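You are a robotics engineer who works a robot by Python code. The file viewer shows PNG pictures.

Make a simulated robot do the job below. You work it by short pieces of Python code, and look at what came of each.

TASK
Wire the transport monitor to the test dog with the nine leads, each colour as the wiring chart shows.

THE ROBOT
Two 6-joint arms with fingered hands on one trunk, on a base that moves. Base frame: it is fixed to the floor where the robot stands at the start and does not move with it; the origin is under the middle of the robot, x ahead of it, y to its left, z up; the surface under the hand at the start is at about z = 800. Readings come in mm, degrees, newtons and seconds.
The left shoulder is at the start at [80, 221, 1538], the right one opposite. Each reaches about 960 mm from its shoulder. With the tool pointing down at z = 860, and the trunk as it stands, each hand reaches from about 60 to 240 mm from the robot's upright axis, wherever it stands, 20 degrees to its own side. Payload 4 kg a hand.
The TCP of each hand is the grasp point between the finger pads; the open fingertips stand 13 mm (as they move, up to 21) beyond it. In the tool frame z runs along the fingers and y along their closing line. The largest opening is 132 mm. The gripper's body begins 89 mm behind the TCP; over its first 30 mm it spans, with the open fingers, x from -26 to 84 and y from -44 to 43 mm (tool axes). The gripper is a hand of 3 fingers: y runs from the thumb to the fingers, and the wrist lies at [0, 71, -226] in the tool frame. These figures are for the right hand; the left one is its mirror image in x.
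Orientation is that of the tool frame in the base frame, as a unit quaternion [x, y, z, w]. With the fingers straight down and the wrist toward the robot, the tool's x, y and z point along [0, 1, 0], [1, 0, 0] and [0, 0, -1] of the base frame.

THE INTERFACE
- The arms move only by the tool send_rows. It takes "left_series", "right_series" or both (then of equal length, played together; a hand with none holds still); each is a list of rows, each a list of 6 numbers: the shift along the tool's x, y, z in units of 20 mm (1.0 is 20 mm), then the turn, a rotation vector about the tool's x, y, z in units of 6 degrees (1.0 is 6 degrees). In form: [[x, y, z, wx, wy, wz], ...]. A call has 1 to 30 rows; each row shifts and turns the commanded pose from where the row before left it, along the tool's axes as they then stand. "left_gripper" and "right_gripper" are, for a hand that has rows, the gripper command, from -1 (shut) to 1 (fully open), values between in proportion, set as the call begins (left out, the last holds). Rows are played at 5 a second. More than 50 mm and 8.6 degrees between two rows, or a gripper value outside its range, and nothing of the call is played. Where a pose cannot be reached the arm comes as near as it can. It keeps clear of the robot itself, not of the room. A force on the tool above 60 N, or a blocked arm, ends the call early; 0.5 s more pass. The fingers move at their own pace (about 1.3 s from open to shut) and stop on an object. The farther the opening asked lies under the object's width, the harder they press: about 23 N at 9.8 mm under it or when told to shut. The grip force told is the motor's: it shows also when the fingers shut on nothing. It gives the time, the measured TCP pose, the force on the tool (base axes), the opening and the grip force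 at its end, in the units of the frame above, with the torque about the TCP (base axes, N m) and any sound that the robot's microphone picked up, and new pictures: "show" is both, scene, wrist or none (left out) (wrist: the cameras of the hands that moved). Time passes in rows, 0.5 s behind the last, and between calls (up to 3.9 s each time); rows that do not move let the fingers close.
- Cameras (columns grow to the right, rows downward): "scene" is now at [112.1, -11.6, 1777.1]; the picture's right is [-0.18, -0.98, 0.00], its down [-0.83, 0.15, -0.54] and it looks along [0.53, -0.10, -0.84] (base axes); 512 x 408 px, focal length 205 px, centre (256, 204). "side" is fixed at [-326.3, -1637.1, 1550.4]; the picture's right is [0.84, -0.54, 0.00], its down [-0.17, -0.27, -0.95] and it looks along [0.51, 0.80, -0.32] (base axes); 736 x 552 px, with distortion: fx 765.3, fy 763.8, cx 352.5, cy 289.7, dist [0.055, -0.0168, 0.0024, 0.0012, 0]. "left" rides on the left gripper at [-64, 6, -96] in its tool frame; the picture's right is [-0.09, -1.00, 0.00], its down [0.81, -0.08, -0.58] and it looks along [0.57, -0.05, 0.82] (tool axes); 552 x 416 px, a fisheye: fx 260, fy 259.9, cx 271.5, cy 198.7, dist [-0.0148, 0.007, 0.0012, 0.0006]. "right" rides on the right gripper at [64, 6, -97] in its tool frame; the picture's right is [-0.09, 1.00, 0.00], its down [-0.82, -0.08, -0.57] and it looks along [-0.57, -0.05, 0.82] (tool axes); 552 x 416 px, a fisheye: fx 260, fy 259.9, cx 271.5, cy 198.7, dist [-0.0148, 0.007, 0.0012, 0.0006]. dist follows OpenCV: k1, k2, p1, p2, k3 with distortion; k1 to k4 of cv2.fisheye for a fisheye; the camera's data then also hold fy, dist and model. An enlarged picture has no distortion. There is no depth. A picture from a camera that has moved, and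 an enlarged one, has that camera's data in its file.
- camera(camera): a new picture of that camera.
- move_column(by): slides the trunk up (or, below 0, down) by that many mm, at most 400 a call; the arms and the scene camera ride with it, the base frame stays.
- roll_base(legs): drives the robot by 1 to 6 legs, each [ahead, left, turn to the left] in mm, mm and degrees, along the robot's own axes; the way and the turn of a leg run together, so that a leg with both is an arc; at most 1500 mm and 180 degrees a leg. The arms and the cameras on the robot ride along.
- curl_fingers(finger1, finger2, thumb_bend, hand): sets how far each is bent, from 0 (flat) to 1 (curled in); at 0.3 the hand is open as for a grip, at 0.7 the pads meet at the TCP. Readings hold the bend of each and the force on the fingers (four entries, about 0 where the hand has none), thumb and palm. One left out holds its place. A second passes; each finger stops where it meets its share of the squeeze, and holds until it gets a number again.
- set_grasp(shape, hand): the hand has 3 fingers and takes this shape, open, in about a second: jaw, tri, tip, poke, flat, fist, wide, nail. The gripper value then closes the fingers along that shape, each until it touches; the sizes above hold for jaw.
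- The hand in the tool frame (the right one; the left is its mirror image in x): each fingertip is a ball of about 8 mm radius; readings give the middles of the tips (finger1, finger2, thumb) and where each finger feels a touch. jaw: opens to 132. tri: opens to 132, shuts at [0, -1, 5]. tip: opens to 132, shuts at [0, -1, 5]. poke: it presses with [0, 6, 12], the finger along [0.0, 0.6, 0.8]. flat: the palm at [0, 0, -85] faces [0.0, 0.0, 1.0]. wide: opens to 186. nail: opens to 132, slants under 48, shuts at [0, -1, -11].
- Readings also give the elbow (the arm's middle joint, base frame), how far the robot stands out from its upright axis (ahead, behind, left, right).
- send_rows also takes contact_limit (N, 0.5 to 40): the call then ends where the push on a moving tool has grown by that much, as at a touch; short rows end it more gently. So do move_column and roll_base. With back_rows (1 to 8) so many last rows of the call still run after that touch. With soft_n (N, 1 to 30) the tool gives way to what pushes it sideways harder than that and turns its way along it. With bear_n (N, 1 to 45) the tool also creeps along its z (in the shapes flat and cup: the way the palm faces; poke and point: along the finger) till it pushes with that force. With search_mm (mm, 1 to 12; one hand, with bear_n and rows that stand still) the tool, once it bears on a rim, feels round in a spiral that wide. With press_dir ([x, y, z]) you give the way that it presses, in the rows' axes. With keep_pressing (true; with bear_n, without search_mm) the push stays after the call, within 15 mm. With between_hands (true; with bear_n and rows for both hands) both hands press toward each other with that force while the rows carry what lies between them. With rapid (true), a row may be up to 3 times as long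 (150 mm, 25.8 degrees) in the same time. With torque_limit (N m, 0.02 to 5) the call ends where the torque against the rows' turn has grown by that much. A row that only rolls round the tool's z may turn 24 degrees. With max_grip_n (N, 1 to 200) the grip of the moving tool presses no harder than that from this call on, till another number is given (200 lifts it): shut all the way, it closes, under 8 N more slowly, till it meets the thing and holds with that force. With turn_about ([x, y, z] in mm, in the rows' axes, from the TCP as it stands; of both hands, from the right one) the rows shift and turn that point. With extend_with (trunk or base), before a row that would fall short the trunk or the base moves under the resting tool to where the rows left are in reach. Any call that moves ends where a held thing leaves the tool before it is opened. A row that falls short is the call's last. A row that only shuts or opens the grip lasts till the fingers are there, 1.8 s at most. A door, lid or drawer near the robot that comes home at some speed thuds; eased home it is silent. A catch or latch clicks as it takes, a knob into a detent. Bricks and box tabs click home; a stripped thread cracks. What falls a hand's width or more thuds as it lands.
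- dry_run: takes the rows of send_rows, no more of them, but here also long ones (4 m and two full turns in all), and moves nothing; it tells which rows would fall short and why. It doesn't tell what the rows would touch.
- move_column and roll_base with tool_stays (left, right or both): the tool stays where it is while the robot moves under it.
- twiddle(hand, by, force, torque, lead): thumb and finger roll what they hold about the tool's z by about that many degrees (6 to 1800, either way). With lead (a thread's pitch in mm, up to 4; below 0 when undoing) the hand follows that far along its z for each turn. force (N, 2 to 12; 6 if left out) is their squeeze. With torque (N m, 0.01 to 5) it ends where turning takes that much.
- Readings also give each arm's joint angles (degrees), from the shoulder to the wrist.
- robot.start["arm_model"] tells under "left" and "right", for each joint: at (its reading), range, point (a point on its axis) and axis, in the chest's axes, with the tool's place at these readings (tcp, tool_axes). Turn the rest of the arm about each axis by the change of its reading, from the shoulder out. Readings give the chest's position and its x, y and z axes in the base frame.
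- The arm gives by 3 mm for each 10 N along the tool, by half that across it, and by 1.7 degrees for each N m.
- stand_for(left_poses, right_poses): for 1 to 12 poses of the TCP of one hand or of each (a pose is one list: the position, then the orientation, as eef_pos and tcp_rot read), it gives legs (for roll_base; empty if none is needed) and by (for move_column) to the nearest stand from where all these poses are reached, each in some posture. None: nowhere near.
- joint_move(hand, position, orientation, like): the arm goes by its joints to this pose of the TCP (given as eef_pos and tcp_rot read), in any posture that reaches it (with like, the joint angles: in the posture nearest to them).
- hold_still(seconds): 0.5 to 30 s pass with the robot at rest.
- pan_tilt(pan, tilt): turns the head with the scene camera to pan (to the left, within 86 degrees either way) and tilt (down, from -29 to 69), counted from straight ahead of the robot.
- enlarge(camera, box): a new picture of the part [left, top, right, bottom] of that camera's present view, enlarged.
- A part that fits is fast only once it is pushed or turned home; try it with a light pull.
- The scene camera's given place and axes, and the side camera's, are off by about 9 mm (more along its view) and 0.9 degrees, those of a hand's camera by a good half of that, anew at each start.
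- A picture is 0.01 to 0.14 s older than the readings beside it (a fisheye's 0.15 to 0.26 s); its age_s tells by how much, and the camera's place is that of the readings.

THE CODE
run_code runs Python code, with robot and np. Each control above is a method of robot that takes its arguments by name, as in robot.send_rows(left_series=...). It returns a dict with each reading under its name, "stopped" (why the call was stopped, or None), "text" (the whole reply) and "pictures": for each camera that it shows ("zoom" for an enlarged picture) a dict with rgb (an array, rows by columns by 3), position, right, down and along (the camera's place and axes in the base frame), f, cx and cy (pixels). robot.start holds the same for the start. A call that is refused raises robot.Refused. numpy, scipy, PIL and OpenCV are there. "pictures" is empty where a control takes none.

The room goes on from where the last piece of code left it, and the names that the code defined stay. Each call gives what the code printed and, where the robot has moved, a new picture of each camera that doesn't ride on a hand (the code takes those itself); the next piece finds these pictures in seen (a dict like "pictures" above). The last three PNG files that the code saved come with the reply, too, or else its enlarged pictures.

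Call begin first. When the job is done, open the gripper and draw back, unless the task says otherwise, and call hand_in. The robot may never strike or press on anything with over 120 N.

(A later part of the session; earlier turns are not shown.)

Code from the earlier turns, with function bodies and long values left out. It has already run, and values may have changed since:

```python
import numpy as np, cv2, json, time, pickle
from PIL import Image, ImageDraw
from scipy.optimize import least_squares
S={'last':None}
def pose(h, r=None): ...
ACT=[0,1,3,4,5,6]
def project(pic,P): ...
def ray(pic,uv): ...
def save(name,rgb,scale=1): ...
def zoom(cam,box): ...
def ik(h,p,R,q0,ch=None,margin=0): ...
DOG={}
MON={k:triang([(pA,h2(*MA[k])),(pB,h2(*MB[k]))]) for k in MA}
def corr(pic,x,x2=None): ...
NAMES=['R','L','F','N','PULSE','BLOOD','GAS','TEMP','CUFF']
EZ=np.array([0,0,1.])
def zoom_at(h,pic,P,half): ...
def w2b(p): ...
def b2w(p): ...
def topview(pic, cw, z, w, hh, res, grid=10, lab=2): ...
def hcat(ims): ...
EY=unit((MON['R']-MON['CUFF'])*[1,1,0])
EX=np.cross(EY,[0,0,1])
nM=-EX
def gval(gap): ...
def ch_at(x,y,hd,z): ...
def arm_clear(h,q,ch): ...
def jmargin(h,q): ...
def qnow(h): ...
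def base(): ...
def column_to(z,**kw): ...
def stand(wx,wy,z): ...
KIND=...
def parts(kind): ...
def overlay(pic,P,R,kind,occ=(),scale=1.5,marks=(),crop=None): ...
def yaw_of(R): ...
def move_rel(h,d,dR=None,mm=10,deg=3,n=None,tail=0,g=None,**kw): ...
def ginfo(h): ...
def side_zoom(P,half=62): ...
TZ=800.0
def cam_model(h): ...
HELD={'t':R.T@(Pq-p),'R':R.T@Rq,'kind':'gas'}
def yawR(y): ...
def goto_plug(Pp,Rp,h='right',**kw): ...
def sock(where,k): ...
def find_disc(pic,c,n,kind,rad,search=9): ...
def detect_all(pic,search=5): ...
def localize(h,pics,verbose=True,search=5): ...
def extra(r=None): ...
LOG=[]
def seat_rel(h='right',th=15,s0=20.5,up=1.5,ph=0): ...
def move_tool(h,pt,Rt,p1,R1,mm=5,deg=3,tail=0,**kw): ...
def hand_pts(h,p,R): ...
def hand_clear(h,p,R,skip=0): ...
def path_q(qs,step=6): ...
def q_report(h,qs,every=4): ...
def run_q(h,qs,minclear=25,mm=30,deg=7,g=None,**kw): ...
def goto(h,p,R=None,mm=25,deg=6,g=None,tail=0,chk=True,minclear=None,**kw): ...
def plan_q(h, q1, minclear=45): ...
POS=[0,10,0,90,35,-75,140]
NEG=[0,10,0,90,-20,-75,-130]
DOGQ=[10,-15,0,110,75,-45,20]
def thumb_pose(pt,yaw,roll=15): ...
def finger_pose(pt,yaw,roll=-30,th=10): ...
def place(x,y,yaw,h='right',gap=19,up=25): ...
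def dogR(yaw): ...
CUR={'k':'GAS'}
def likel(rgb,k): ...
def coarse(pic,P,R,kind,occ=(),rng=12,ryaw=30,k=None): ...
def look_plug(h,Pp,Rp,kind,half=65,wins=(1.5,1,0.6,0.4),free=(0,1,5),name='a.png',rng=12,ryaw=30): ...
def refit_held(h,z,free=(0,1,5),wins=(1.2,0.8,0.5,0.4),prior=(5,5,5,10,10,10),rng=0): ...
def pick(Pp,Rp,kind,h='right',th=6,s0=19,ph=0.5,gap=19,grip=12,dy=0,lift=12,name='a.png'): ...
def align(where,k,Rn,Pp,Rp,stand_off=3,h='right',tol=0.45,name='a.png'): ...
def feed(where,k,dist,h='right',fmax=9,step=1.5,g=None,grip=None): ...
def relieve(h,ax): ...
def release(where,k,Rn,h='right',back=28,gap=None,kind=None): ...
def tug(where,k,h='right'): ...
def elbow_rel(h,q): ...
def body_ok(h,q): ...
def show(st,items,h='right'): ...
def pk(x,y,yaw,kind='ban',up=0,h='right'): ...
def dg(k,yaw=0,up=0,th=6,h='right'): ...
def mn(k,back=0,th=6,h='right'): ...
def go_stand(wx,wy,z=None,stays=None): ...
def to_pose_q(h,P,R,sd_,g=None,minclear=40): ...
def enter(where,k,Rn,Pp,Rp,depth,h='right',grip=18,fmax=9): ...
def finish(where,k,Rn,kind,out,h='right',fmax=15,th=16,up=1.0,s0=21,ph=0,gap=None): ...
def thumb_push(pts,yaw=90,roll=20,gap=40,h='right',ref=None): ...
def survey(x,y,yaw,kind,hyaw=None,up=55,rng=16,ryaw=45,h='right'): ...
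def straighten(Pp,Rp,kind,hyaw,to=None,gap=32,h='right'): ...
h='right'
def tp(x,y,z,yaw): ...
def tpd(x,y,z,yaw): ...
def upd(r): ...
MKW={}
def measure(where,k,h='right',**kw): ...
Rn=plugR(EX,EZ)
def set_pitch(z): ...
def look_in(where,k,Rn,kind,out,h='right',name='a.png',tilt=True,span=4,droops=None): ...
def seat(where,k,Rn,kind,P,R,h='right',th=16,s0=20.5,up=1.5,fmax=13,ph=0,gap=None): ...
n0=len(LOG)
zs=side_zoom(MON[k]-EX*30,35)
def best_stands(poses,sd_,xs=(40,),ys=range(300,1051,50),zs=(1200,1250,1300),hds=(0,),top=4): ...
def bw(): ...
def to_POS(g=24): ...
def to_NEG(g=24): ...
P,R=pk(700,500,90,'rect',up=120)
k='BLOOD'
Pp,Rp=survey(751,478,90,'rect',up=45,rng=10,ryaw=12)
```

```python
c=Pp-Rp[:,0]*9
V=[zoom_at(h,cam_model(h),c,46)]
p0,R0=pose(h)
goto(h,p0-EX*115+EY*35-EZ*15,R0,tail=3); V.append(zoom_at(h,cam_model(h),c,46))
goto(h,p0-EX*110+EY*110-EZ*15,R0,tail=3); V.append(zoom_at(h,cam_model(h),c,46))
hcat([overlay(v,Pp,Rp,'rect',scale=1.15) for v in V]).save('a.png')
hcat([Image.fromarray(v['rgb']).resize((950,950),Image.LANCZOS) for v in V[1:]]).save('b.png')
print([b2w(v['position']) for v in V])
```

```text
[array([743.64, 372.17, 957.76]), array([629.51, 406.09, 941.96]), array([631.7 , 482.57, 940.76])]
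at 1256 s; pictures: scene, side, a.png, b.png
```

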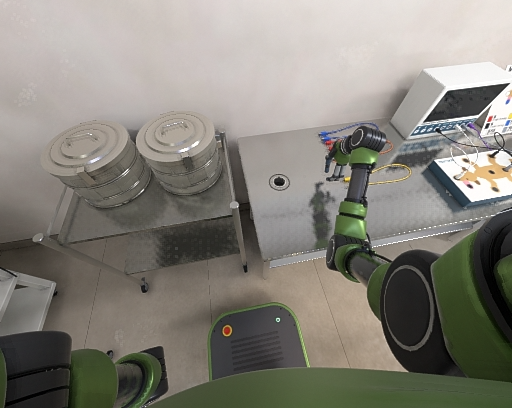

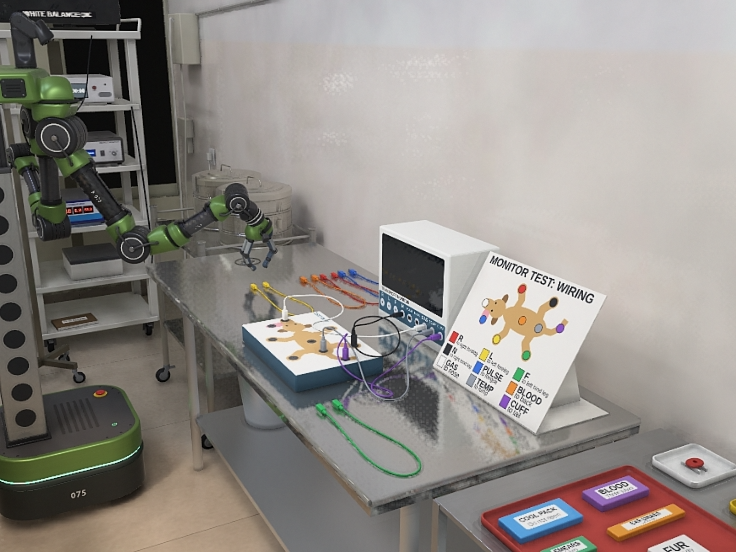

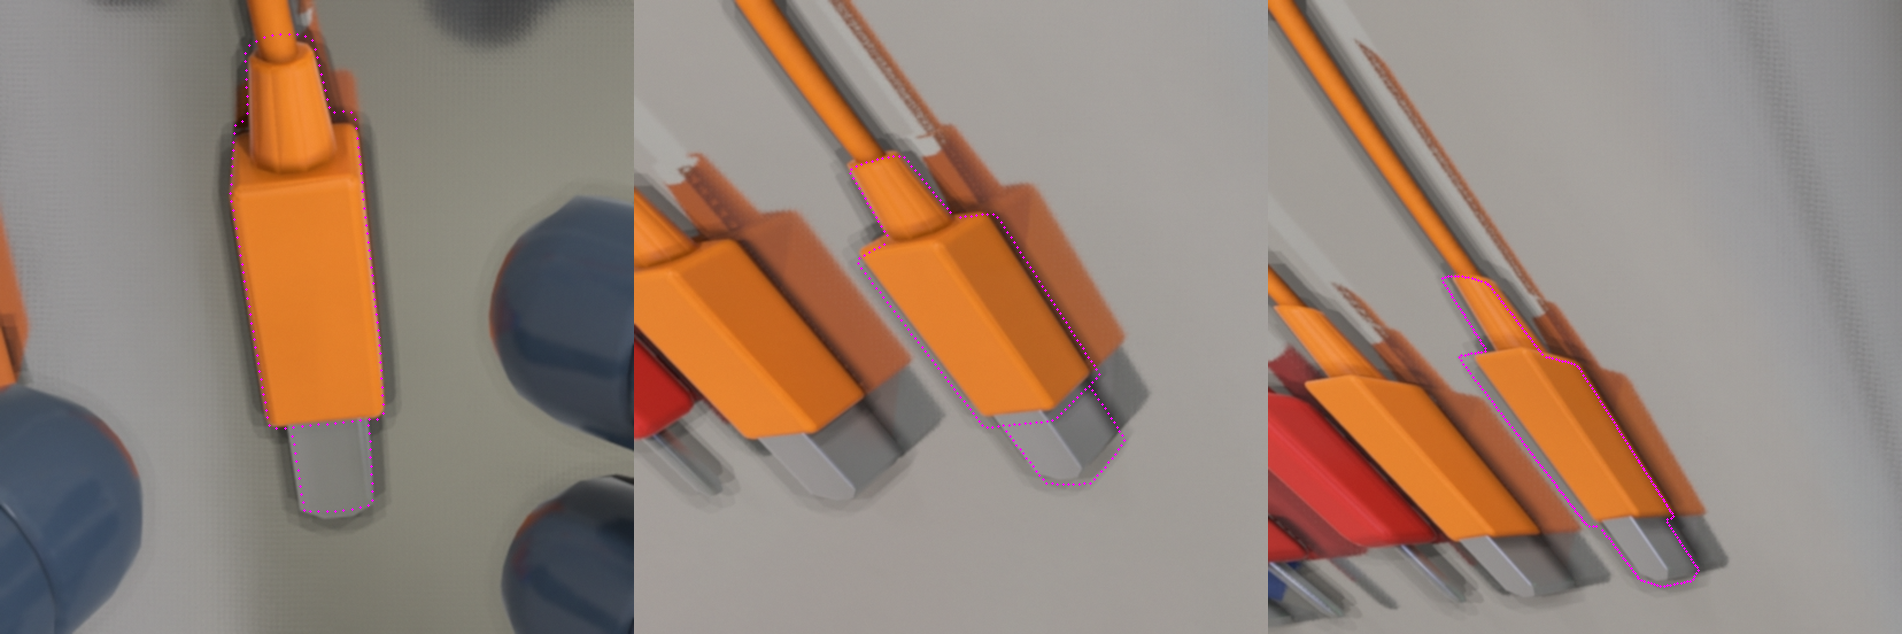

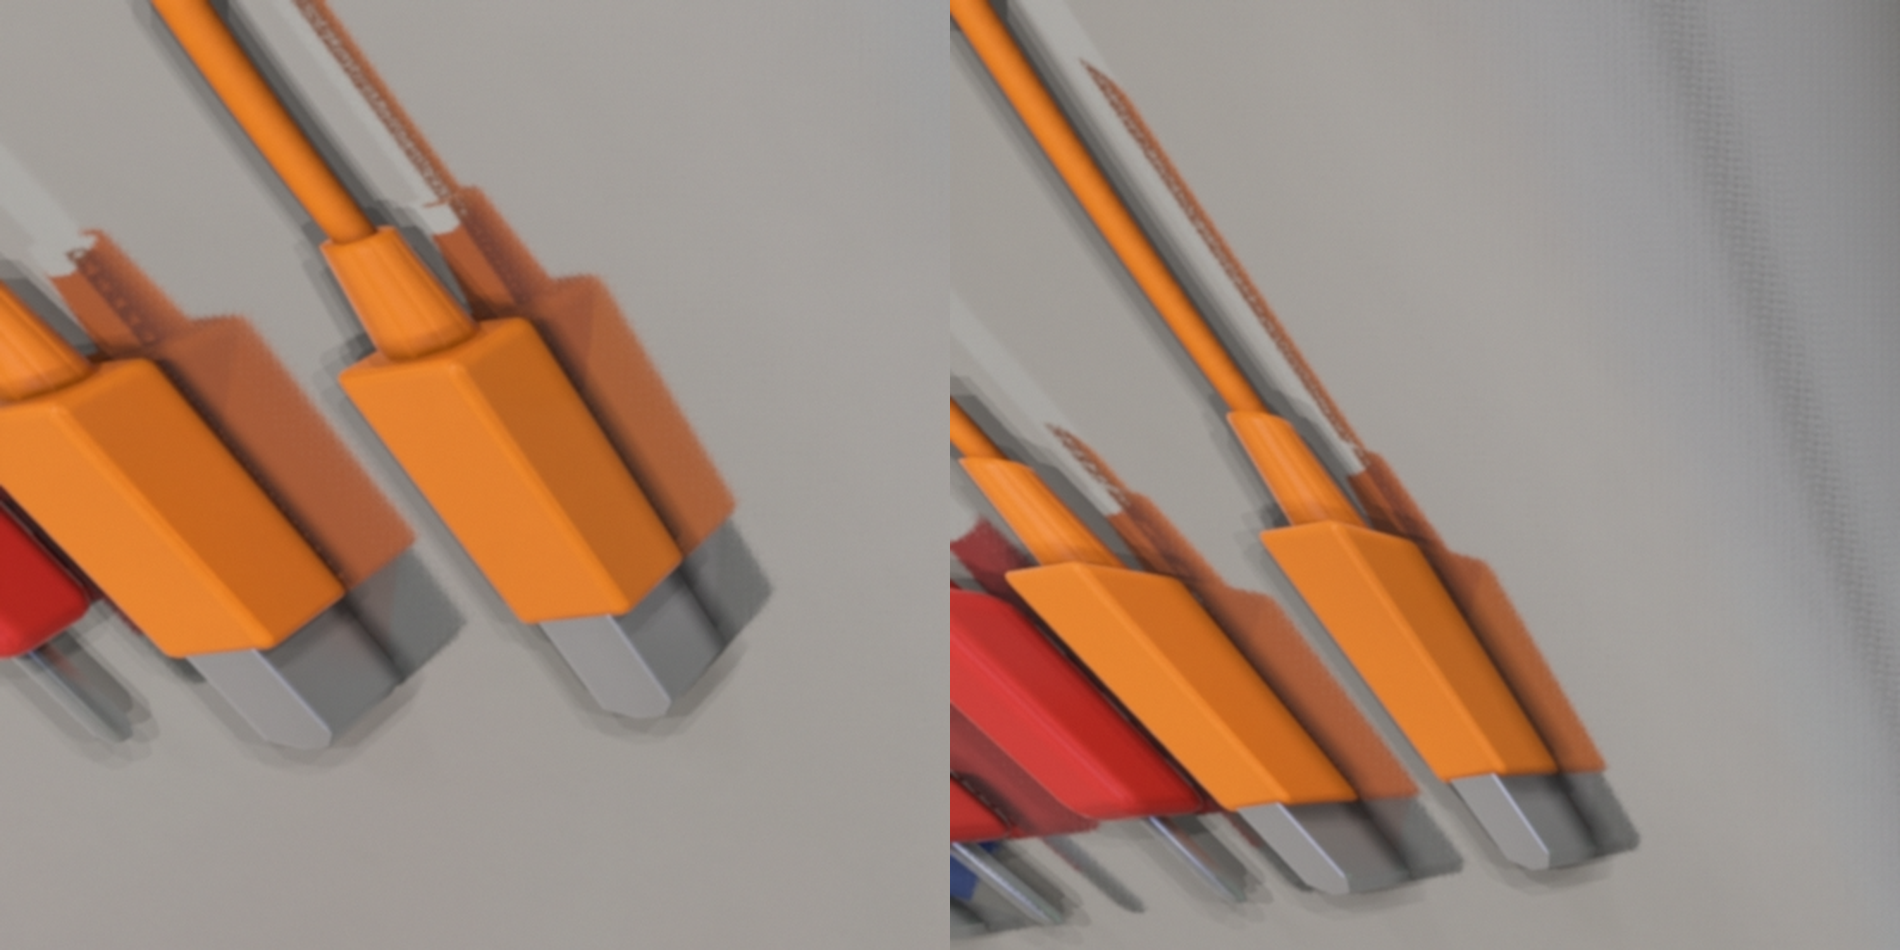

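```python
s=552/950
# side sign: near side = -X (work) = +side for yaw 90
o1=[((-28,-1,1),(341,377)),((-28,1,1),(459,366)),((0,1,1),(627,613)),((0,-1,1),(521,623)),((-28,1,-1),(530,320)),((0,1,-1),(683,556))]
o2=[((-28,-1,1),(1261-950,536)),((-28,1,1),(1338-950,521)),((0,1,1),(1503-950,772)),((0,-1,1),(1446-950,780)),((-28,1,-1),(1418-950,543)),((0,1,-1),(1561-950,770))]
b1=[(('b0',-1,1),(542,624)),(('b0',1,1),(610,615)),(('b1',1,1),(670,703)),(('b1',1,-1),(725,645))]
b2=[(('b0',-1,1),(1451-950,781)),(('b0',1,1),(1495-950,774)),(('b1',1,1),(1549-950,854)),(('b1',1,-1),(1600-950,852))]
def f(x):
    w,hh,ln,bw_,bh,l1=x[:6]; res=[]
    for i,(v,ob) in enumerate([(V[1],o1+b1),(V[2],o2+b2)]):
        P=w2b([x[6+2*i],x[7+2*i],TZ+hh/2]); R=yawR(x[10])
        for (a,sy,sz),uv in ob:
            X=[0 if a=='b0' else l1,sy*bw_/2,sz*bh/2] if isinstance(a,str) else [a/28*ln,sy*w/2,sz*hh/2]
            res+=list(project(v,P+R@np.array(X))[0]-(np.array(uv)+0.5)*s+0.5)
    return res
r=least_squares(f,[12,12,28,8,12,12,753,477,753,477,90]); print(r.x,np.sqrt(np.mean(r.fun**2)))
```

```text
[ 11.52  11.43  27.25   7.64  11.85  11.7  754.47 475.86 752.48 475.75  89.82] 0.9512061640546206
at 1256 s; pictures: none, as the robot has not moved
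```

```python
KIND['rect']=dict(w=12,h=12,r=0.8,bw=8,bh=11.8,L=14,cy=2.0,cz=0.3)
KIND['rect2']=dict(w=12,h=12,r=0.8,bw=11.8,bh=8,L=14,cy=0.3,cz=2.0)
_parts0=parts
def parts(kind):
    k=KIND[kind]; p=_parts0(kind)
    if 'bw' in k:
        p[1]=np.array([[x,sy*(k['bw']/2-c*k['cy']),sz*(k['bh']/2-c*k['cz'])] for x,c in [(0,0),(k['L']-2.2,0),(k['L'],1)] for sy in(-1,1) for sz in(-1,1)])
    return p
L=14
Pp,Rp=survey(753,477,90,'rect',up=45,rng=6,ryaw=6); im=S['im']; im.save('b.png')
pick(Pp,Rp,'rect',s0=16)
```

```text
plug [752.86 477.02 806.  ] yaw 90.3 score 0.77 inl 0.91 181 cam-eef [-0.03  2.39 -0.54]
plug [753.56 477.28 806.  ] yaw 90.4 score 0.72 inl 0.79 186 cam-eef [ 0.17  0.6  -0.22]
gap 20.3 gf 0.0 tips [[12.1, 17.3, 4.7], [-12.3, 17.6, 4.6], [-0.2, -18.2, 3.6]] ff [0.7, 0.1, 0.0, 0.1, 0.1, 0.1] F [-0.25 -0.09  1.02] T [-0.01, -0.01, -0.01] p [753.23 461.1  816.2 ] stop None [('right_touch', [[15.8, 16.7, 13.7], None, None])]
gap 9.7 gf 12.6 tips [[12.7, 11.9, 3.9], [-11.4, 11.5, 5.1], [0.2, -13.4, 3.2]] ff [6.5, 5.4, 0.1, 0.0, 11.0, 0.1] F [-0.1  -0.05  0.87] T [0.03, 0.03, 0.0] p [753.14 461.   816.1 ] stop None [('right_touch', [[12.0, 7.0, 6.1], [-10.5, 5.7, 4.7], [0.4, -5.9, 3.2]])]
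held t [-15.56  -0.82  11.48] axis [-0.99 -0.02  0.1 ] moved [-0.22 -1.07  0.01] inl 0.75 118
gap 9.4 gf 11.9 tips [[12.7, 11.9, 3.9], [-11.4, 11.5, 5.1], [0.2, -13.4, 3.2]] ff [5.3, 5.4, 0.1, 0.0, 10.8, 0.1] F [0.15 0.26 0.65] T [0.0, -0.02, 0.01] p [752.52 461.14 827.4 ] stop None [('right_touch', [[11.9, 6.0, 5.1], [-10.8, 6.1, 4.1], [-0.6, -6.3, 4.1]])]
held t [-15.85  -0.84  11.51] axis [-0.99 -0.02  0.1 ] moved [-0.3  -0.02  0.03] inl 0.78 117
at 1267 s; pictures: scene, side, b.png, a.png
```

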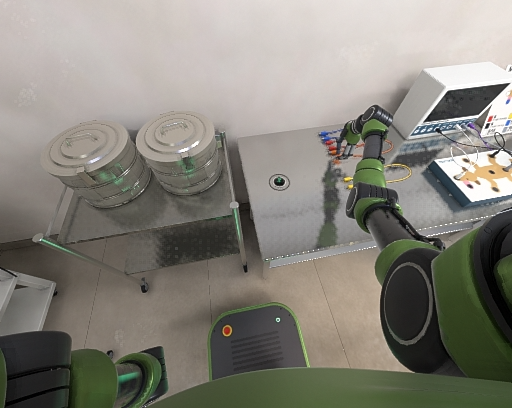

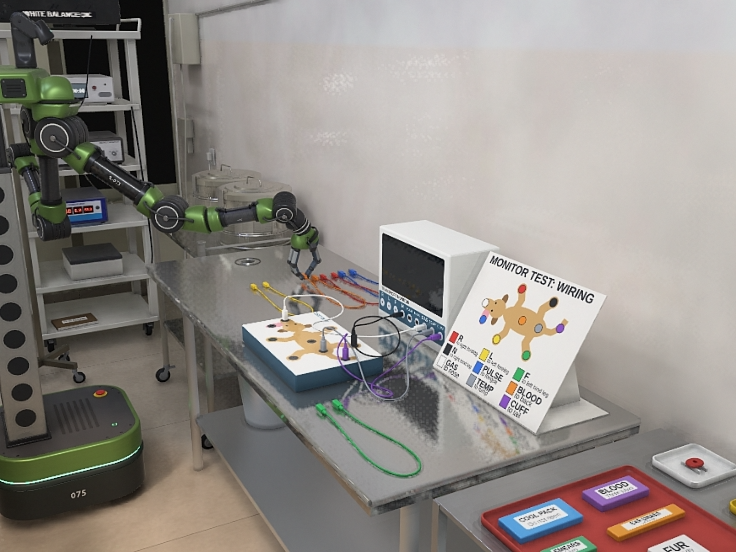

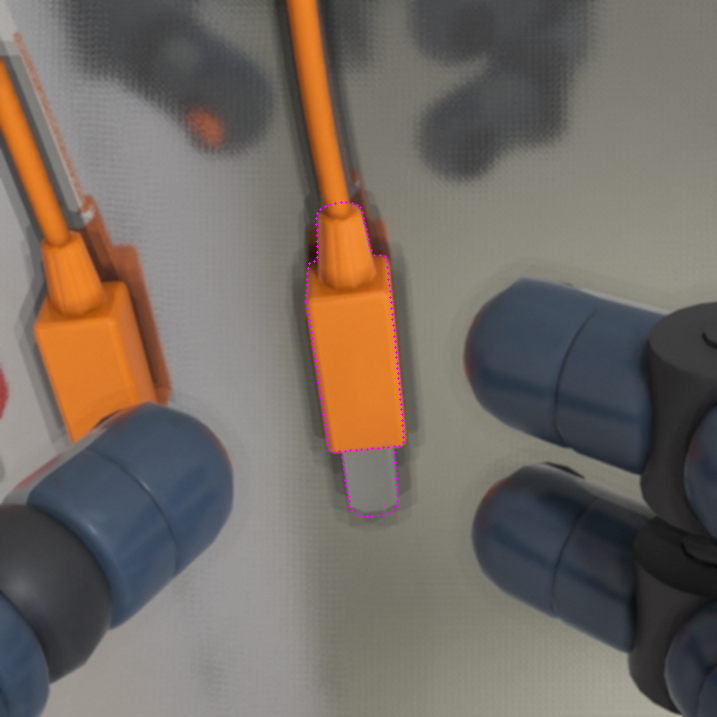

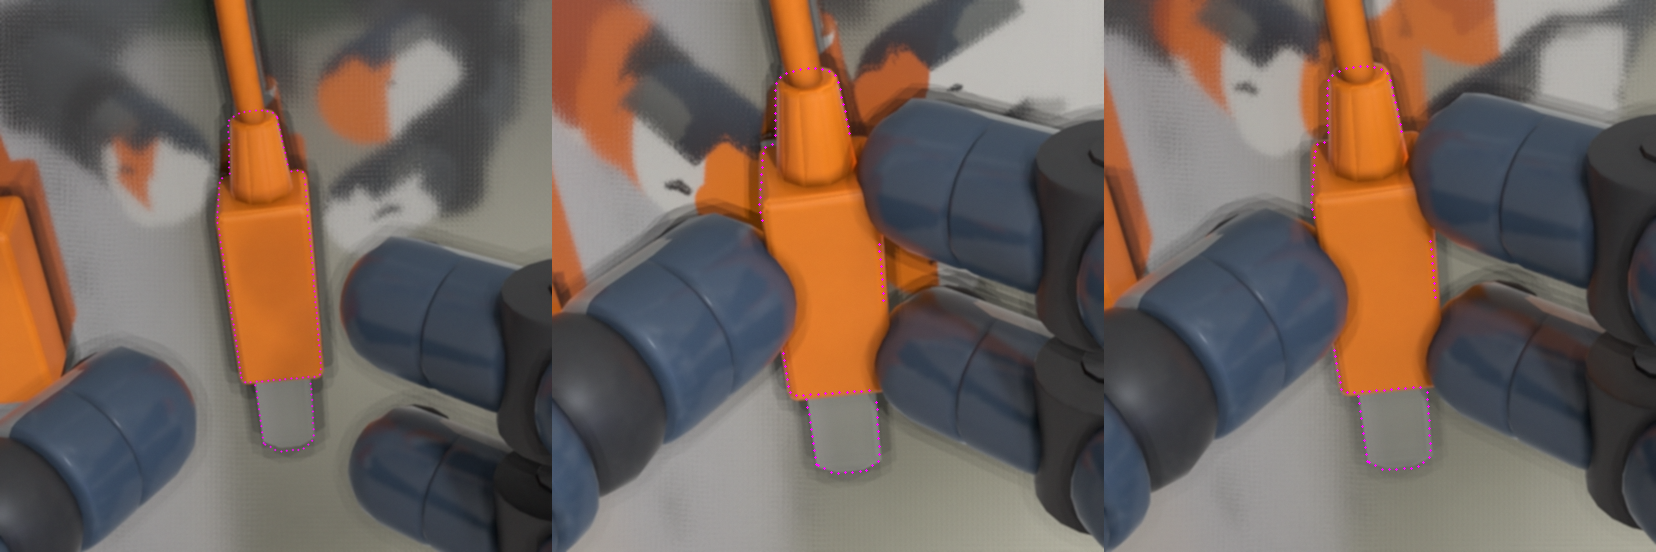

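```python
goto_plug(w2b([740,480,880]),yawR(95),mm=12,deg=4)
goto_plug(w2b([640,500,900]),yawR(100),mm=15,deg=4)
column_to(1320)
q1,e=ik(h,*tpd(640,540,990,-8),DOGQ); print(e); run_q(h,[q1],mm=20,deg=6)
go_stand(10,650); ginfo(h)
z1=side_zoom(w2b([620,200,880]),100)
go_stand(-50,370); ginfo(h)
z2=side_zoom(w2b([620,200,880]),100)
hcat([z1['rgb'],z2['rgb']]).save('a.png')
sc=S['last']['pictures']['scene']; topview(sc,(660,200),802,800,600,0.8,50,2).save('c.png')
```

```text
chest [130.5, 961.9, 1319.1] None
0.00029602322985093036
q [ 40.8  -0.3   0.  111.2  78.3 -75.8  26. ] min clear 105
base [69.0, 653.6, -5.2] None
gap 10.5 gf 11.7 tips [[11.9, 11.0, 5.4], [-11.4, 11.5, 5.1], [0.2, -13.4, 3.2]] ff [5.4, 5.7, 0.0, 0.0, 11.1, 0.1] F [0.79 0.17 0.6 ] T [0.0, 0.01, -0.04] p [ 603.19  230.54 1005.3 ] stop None [('right_touch', [[12.2, 5.8, 4.1], [-11.5, 5.6, 4.9], [-0.2, -7.3, 3.8]])]
base [-16.5, 371.5, -5.0] None
gap 10.5 gf 11.8 tips [[11.9, 11.0, 5.4], [-11.4, 11.5, 5.1], [0.2, -13.4, 3.2]] ff [5.2, 5.7, 0.0, 0.1, 11.0, 0.1] F [0.6  0.05 0.2 ] T [-0.01, 0.0, 0.0] p [ 544.39  -55.72 1005.5 ] stop None [('right_touch', [[12.5, 6.0, 4.5], [-10.6, 4.9, 5.0], [0.1, -6.9, 4.1]])]
at 1284 s; pictures: scene, side, a.png, c.png
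```

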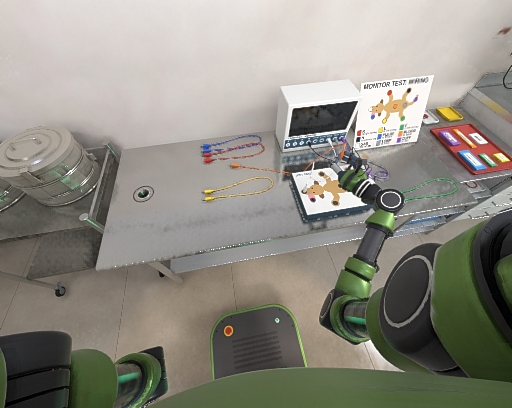

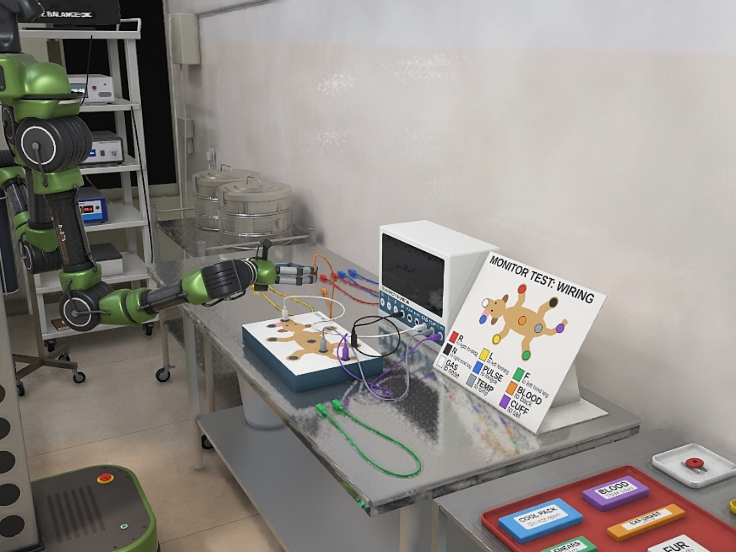

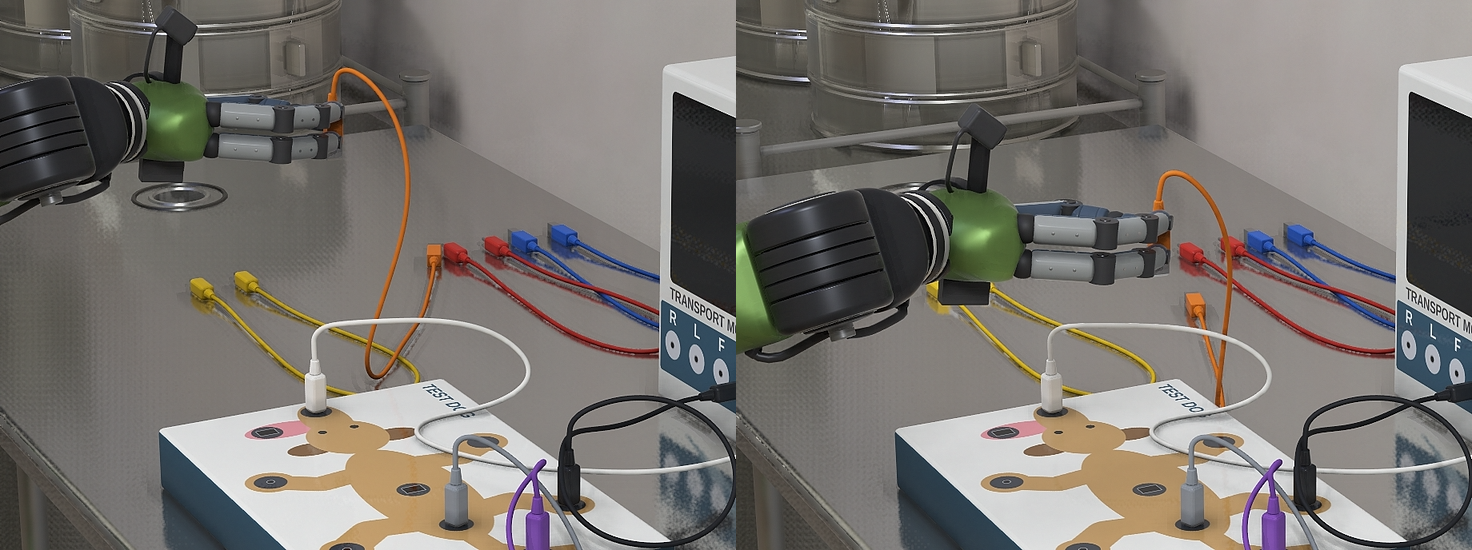

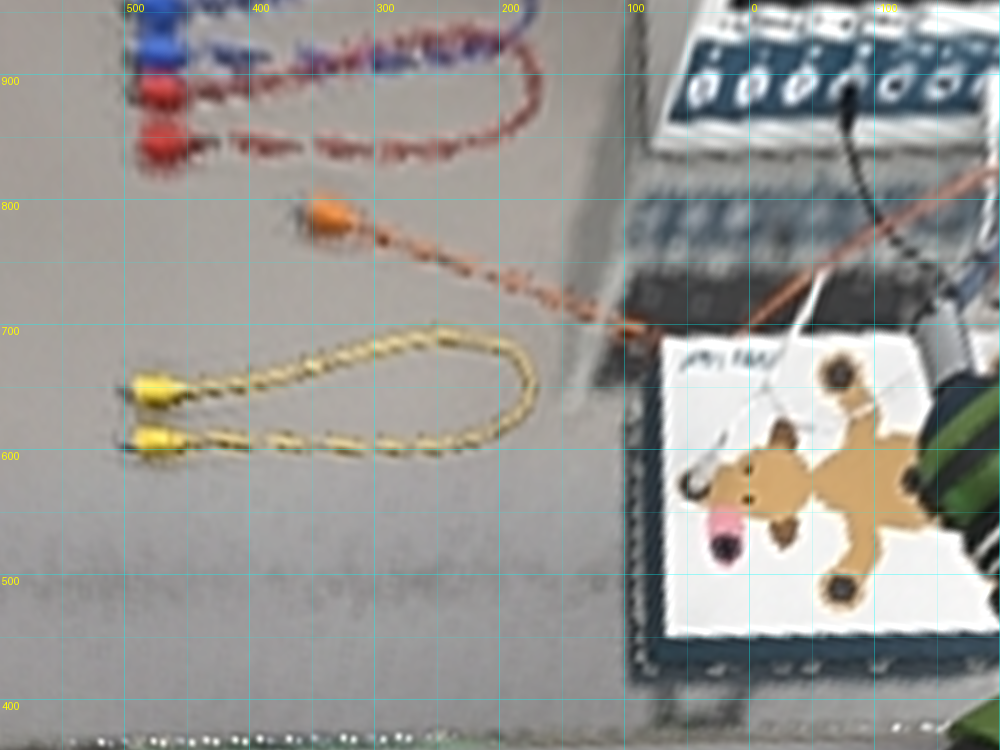

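```python
show((-110,170,1320),[('y%d'%y,dg('BLOOD',y,up=u),DOGQ) for y,u in [(0,0),(0,130)]])
goto_plug(w2b([520,-90,965]),dogR(-4),mm=15,deg=4)
go_stand(-115,190,stays='right')
Rn=dogR(0)
goto_plug(DOG[k]+EZ*(L+55),Rn,mm=15,deg=4)
goto_plug(DOG[k]+EZ*(L+20),Rn,mm=8,tail=3); ginfo(h)
MKW.clear(); MKW.update(half=60,free=(0,1,5),wins=(1.2,0.8,0.5,0.4))
Pp,Rp,tip=measure('d',k,wins=(3,2,1,0.5,0.4),free=(0,1,3,4,5),prior=(5,5,5,5,5,10))
zs=side_zoom(DOG[k]+EZ*22,35); save('b.png',zs['rgb'],1.4)
```

```text
stand (-110, 170, 1320)
    y0 [ 20.  -6.  93.  86. -59.   3.] err 0.0 margin 49 arm 71 body 66
    y0 [ 20.  -5. 114.  74. -63.  28.] err 0.0 margin 33 arm 172 body 69
base [-101.8, 197.9, -4.7] None
gap 10.0 gf 12.1 tips [[12.4, 12.7, 5.5], [-11.6, 10.9, 4.8], [0.2, -13.4, 3.2]] ff [5.1, 5.1, 0.1, 0.1, 10.2, 0.1] F [ 0.09 -0.32 -0.46] T [0.02, -0.01, -0.02] p [513.13 -99.64 894.9 ] stop None [('right_touch', [[11.6, 5.6, 5.4], [-10.3, 5.8, 5.8], [0.5, -6.6, 4.3]])]
loc ['dR', 'mR', 'mL', 'mF', 'dPULSE', 'dBLOOD', 'dBLOOD*'] [3.06 0.17 2.17] [ 0.   -0.01 -0.04 -0.52 -0.55] sd [0.21 0.27 0.32] rms 0.76
held t [-15.94  -0.66  11.52] axis [-1.   -0.01  0.09] moved [-0.09  0.18  0.01] inl 0.88 105
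socket - tip (work) [ -0.12   0.31 -18.15] axis [-0.02 -0.01 -1.  ] top [-1.    0.03  0.02] cam-eef [ 0.48 -0.03 -0.34]
at 1293 s; pictures: scene, side, a.png, b.png
```

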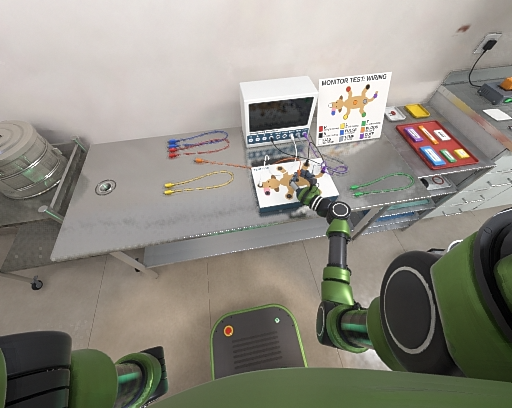

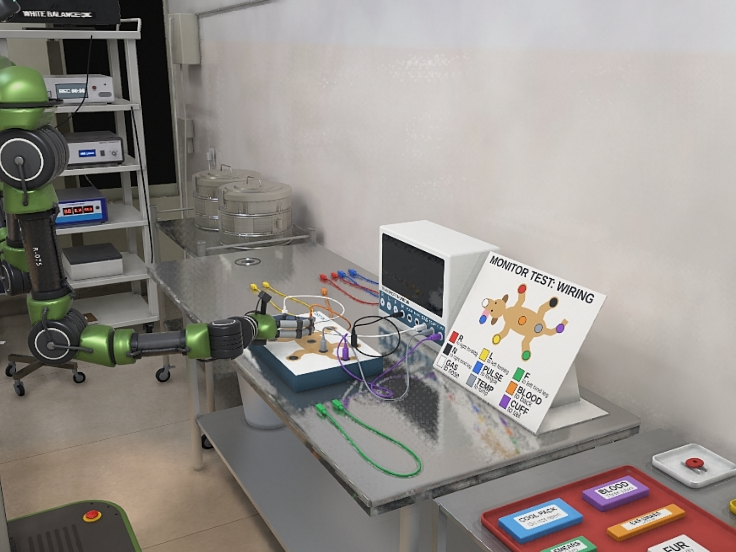

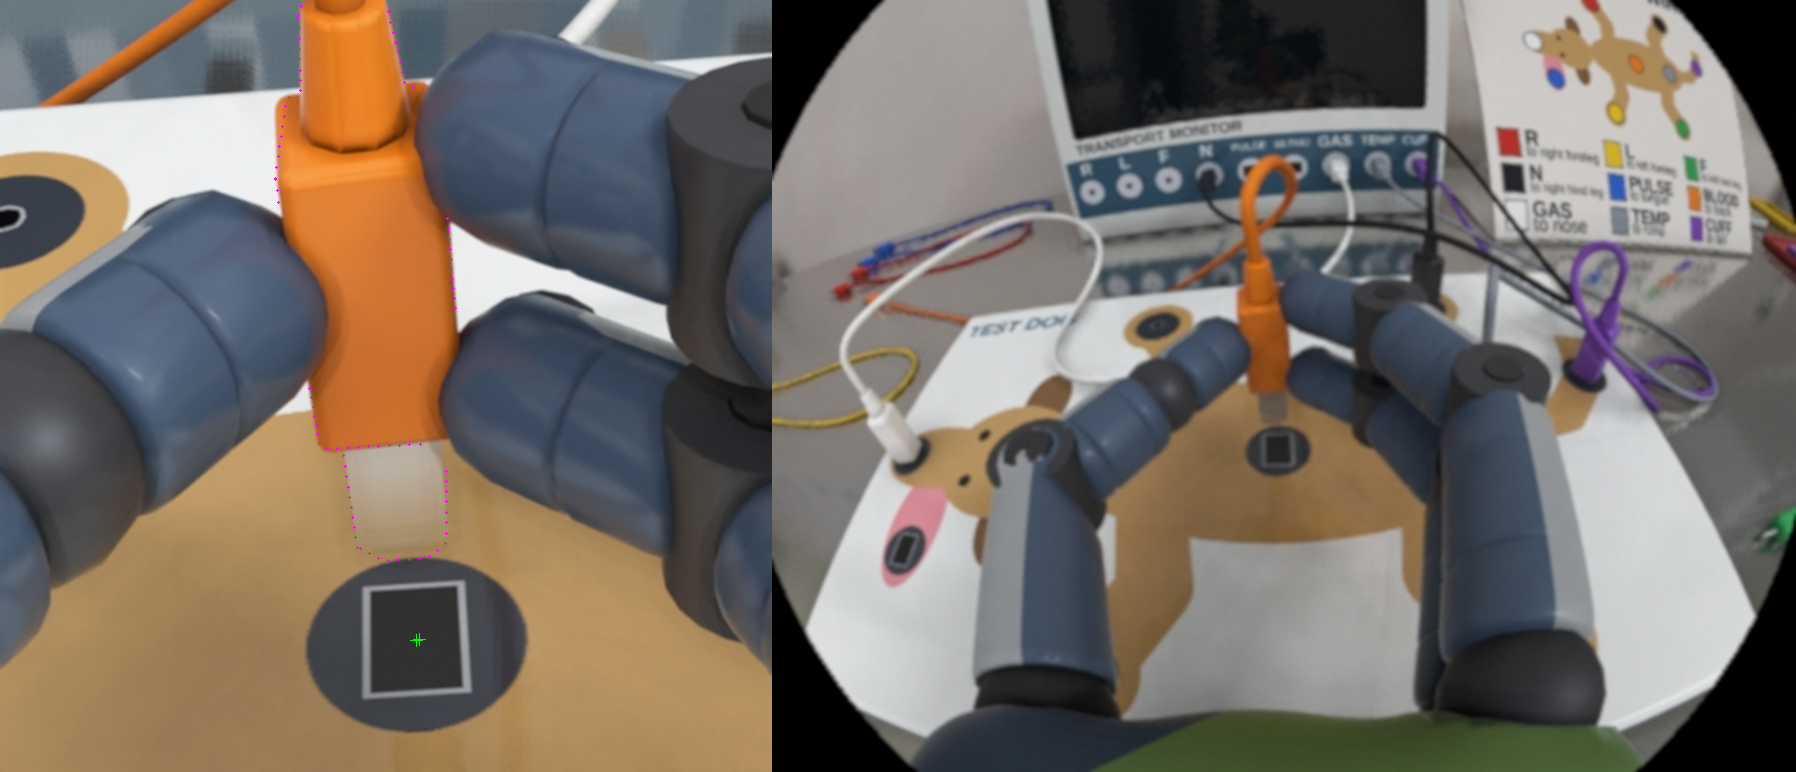

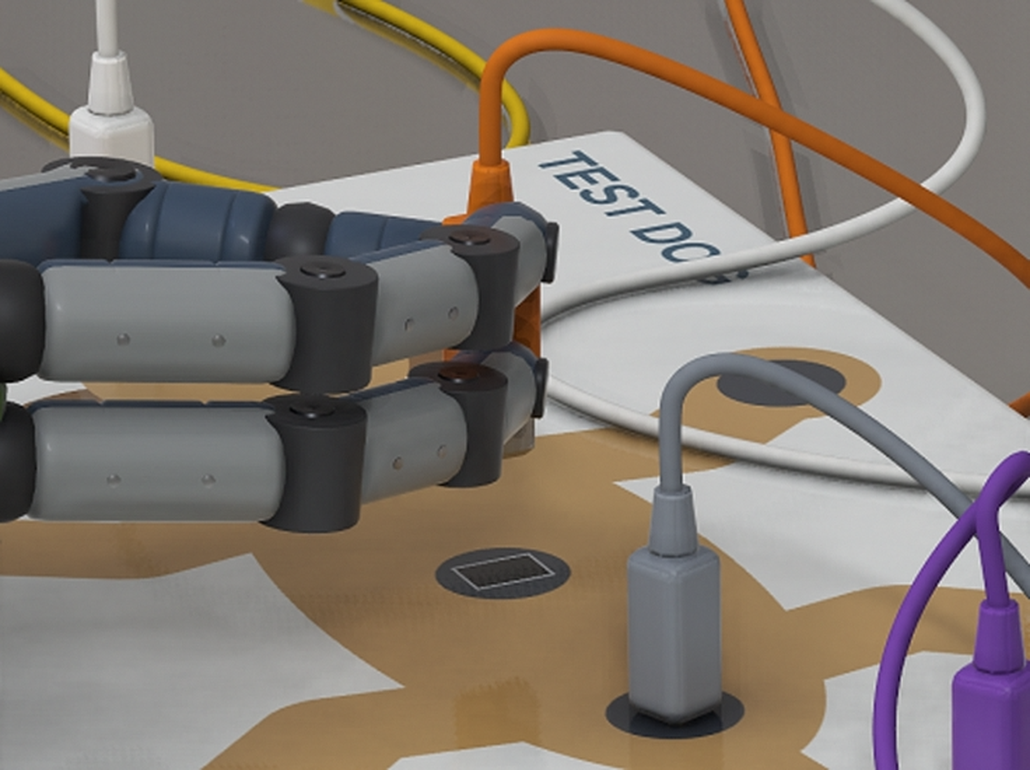

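```python
def sz(P,half=35): return side_zoom(P,half)
obs=[]
Z=[sz(DOG['BLOOD'],50),sz(DOG['F'],50),sz(DOG['R'],40),sz(MON['L'],40),sz(MON['BLOOD'],40)]
# first a rough shift from the BLOOD socket as seen before
u=project(zs,DOG['BLOOD'])[0]; seenuv=np.array([504,572])/1.4; print(u,seenuv)
d0=ray(zs,u); d1=ray(zs,seenuv); w=np.cross(d1,d0); XS=np.r_[0,0,0,np.degrees(w)]
for it in range(2):
    obs=[]
    for z in Z:
        zc=corr(z,np.zeros(6),XS)
        for kk in NAMES:
            for c,n,kind in [(DOG[kk],EZ,'dog'),(MON[kk],nM,'mon')]:
                d=find_disc(zc,c,n,kind,11.0,7)
                if d and d['inl']>0.45 and abs(d['r']-11)<0.6: obs.append((z,c,d['uv'],kind+kk))
    f=lambda x: np.concatenate([(project(corr(z,np.zeros(6),x),c)[0]-uv)/0.7 for z,c,uv,_ in obs]+[x/np.array([12]*3+[1]*3)])
    s=least_squares(f,XS,loss='soft_l1'); XS=s.x; print([o[3] for o in obs],XS,np.round(s.fun[:-6]*0.7,1))
def side_at(P,half=35):
    u,v=project(corr(seen['side'],np.zeros(6),XS),P)[0]; return corr(zoom('side',[u-half,v-half*0.75,u+half,v+half*0.75]),np.zeros(6),XS)
zs=side_at(DOG[k]+EZ*35,28)
overlay(zs,Pp,Rp,'rect',scale=1.6,marks=[DOG[k]]).save('a.png')
```

```text
[370.04 363.8 ] [360.   408.57]
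['dogR', 'dogL', 'dogF', 'dogBLOOD', 'dogTEMP', 'dogCUFF', 'dogR', 'dogL', 'dogF', 'dogBLOOD', 'dogTEMP', 'dogR', 'dogBLOOD', 'dogTEMP', 'monR', 'monL', 'monF', 'monN', 'monPULSE', 'monBLOOD', 'monGAS', 'monR', 'monL', 'monF', 'monN', 'monPULSE', 'monBLOOD', 'monGAS', 'monTEMP', 'monCUFF'] [-0.42  7.33 -2.9   0.29 -0.14 -0.23] [-0.2  0.2 -0.2  0.2  0.1  0.   0.   0.1  0.2  0.3  0.4  0.2 -0.2  0.1 -0.2  0.2  0.1 -0.1 -0.   0.1  0.2  0.1 -0.4 -0.3 -0.1 -0.5  0.1 -0.6  0.1  0.   0.3
  0.1  0.1 -0.  -0.   0.2 -0.1  0.2 -0.3  0.1  0.2  0.1  0.2 -0.2  0.3 -0.1  0.1 -0.2 -0.  -0.  -0.1  0.  -0.3 -0.1  0.2 -0.1 -0.  -0.2 -0.4  0. ]
['dogR', 'dogL', 'dogF', 'dogBLOOD', 'dogTEMP', 'dogCUFF', 'dogR', 'dogL', 'dogF', 'dogBLOOD', 'dogTEMP', 'dogR', 'dogBLOOD', 'dogTEMP', 'monR', 'monL', 'monF', 'monN', 'monPULSE', 'monBLOOD', 'monGAS', 'monR', 'monL', 'monF', 'monN', 'monPULSE', 'monBLOOD', 'monGAS', 'monTEMP', 'monCUFF'] [-0.4   7.24 -3.04  0.3  -0.14 -0.23] [-0.2  0.2 -0.2  0.3  0.1  0.   0.   0.1  0.2  0.2  0.4  0.2 -0.2  0.1 -0.2  0.2  0.1 -0.1  0.   0.1  0.2  0.1 -0.4 -0.3 -0.1 -0.5  0.1 -0.6  0.1  0.   0.3
  0.1  0.1  0.  -0.   0.2 -0.1  0.1 -0.3  0.1  0.2  0.2  0.1 -0.2  0.3 -0.1  0.1 -0.1 -0.  -0.  -0.1 -0.  -0.3 -0.1  0.2 -0.  -0.  -0.1 -0.4 -0. ]
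at 1293 s; pictures: a.png
```

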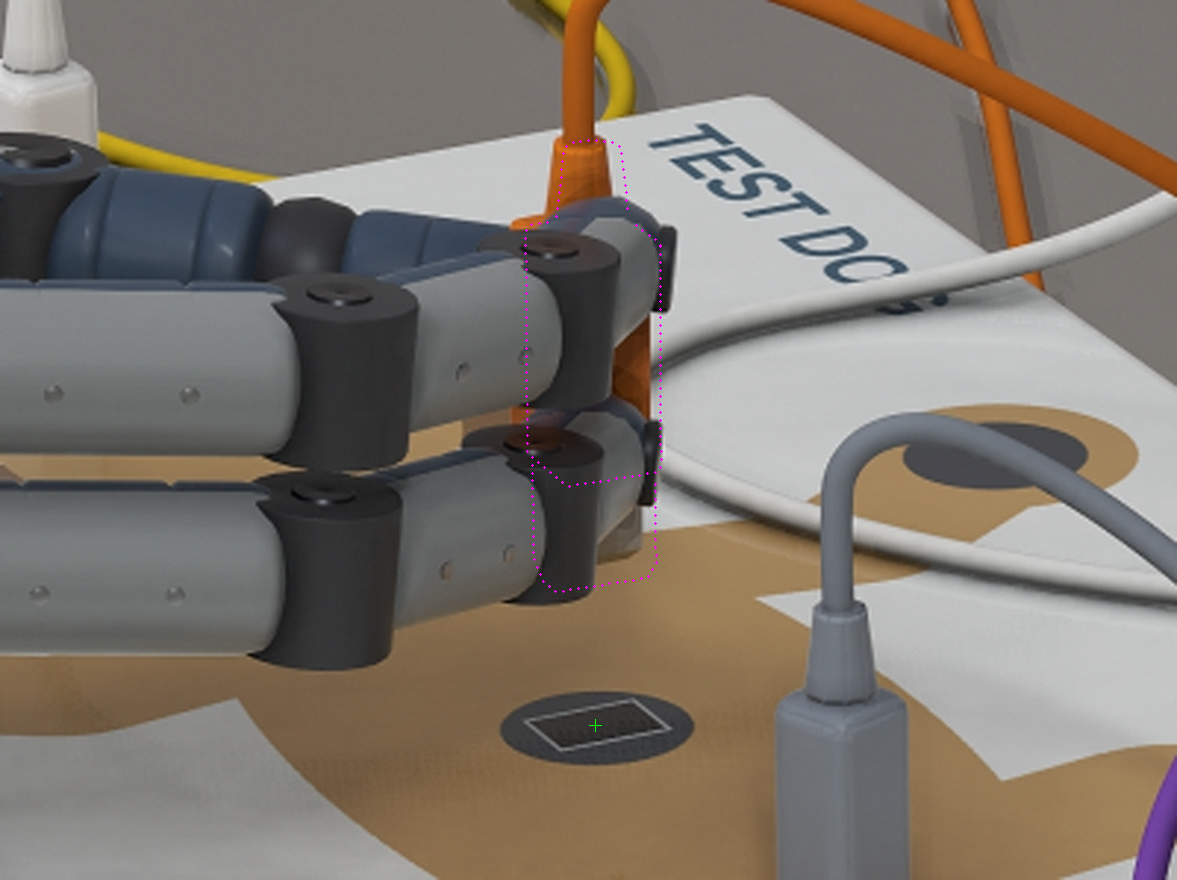

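```python
def shallow(d=1.5): HELD['t']=HELD['t']+np.array([0.7*d,0,-d])
def both(where,k,Pp,Rp,name='a.png'):
    Sx,ax=sock(where,k); zs=side_at(Sx-ax*(KIND[HELD['kind']]['L']+10),28)
    hcat([S['im'],overlay(zs,Pp,Rp,HELD['kind'],scale=1.4,marks=[Sx])]).save(name)
shallow(1.5)
Pp,Rp,tip=measure('d',k,name=None,free=(0,1,3,5),prior=(5,5,5,5,5,10))
Pp,Rp,tip=align('d',k,Rn,Pp,Rp,stand_off=3,name=None); both('d',k,Pp,Rp)
```

```text
loc ['dR', 'mR', 'mL', 'mF', 'dPULSE', 'dBLOOD', 'dBLOOD*'] [3.07 0.17 2.17] [ 0.01 -0.01 -0.05 -0.52 -0.55] sd [0.21 0.27 0.32] rms 0.77
held t [-14.81  -0.55  10.01] axis [-1.   -0.01  0.09] moved [ 0.08  0.11 -0.01] inl 0.91 103
socket - tip (work) [  1.25   0.34 -19.44] axis [-0.02 -0.01 -1.  ] top [-1.    0.02  0.02] cam-eef [ 0.48 -0.03 -0.34]
loc ['mR', 'mL', 'mF', 'dPULSE', 'dBLOOD*'] [1.62 1.83 2.69] [ 0.01 -0.02 -0.03 -0.42 -0.32] sd [0.22 0.29 0.34] rms 0.77
held t [-14.84  -0.57  10.01] axis [-1.   -0.01  0.09] moved [-0.02 -0.02  0.  ] inl 0.75 103
socket - tip (work) [-0.21  0.11 -4.1 ] axis [ 0.    0.01 -1.  ] top [-1. -0. -0.] cam-eef [0.3  0.8  0.18]
at 1295 s; pictures: scene, side, a.png
```

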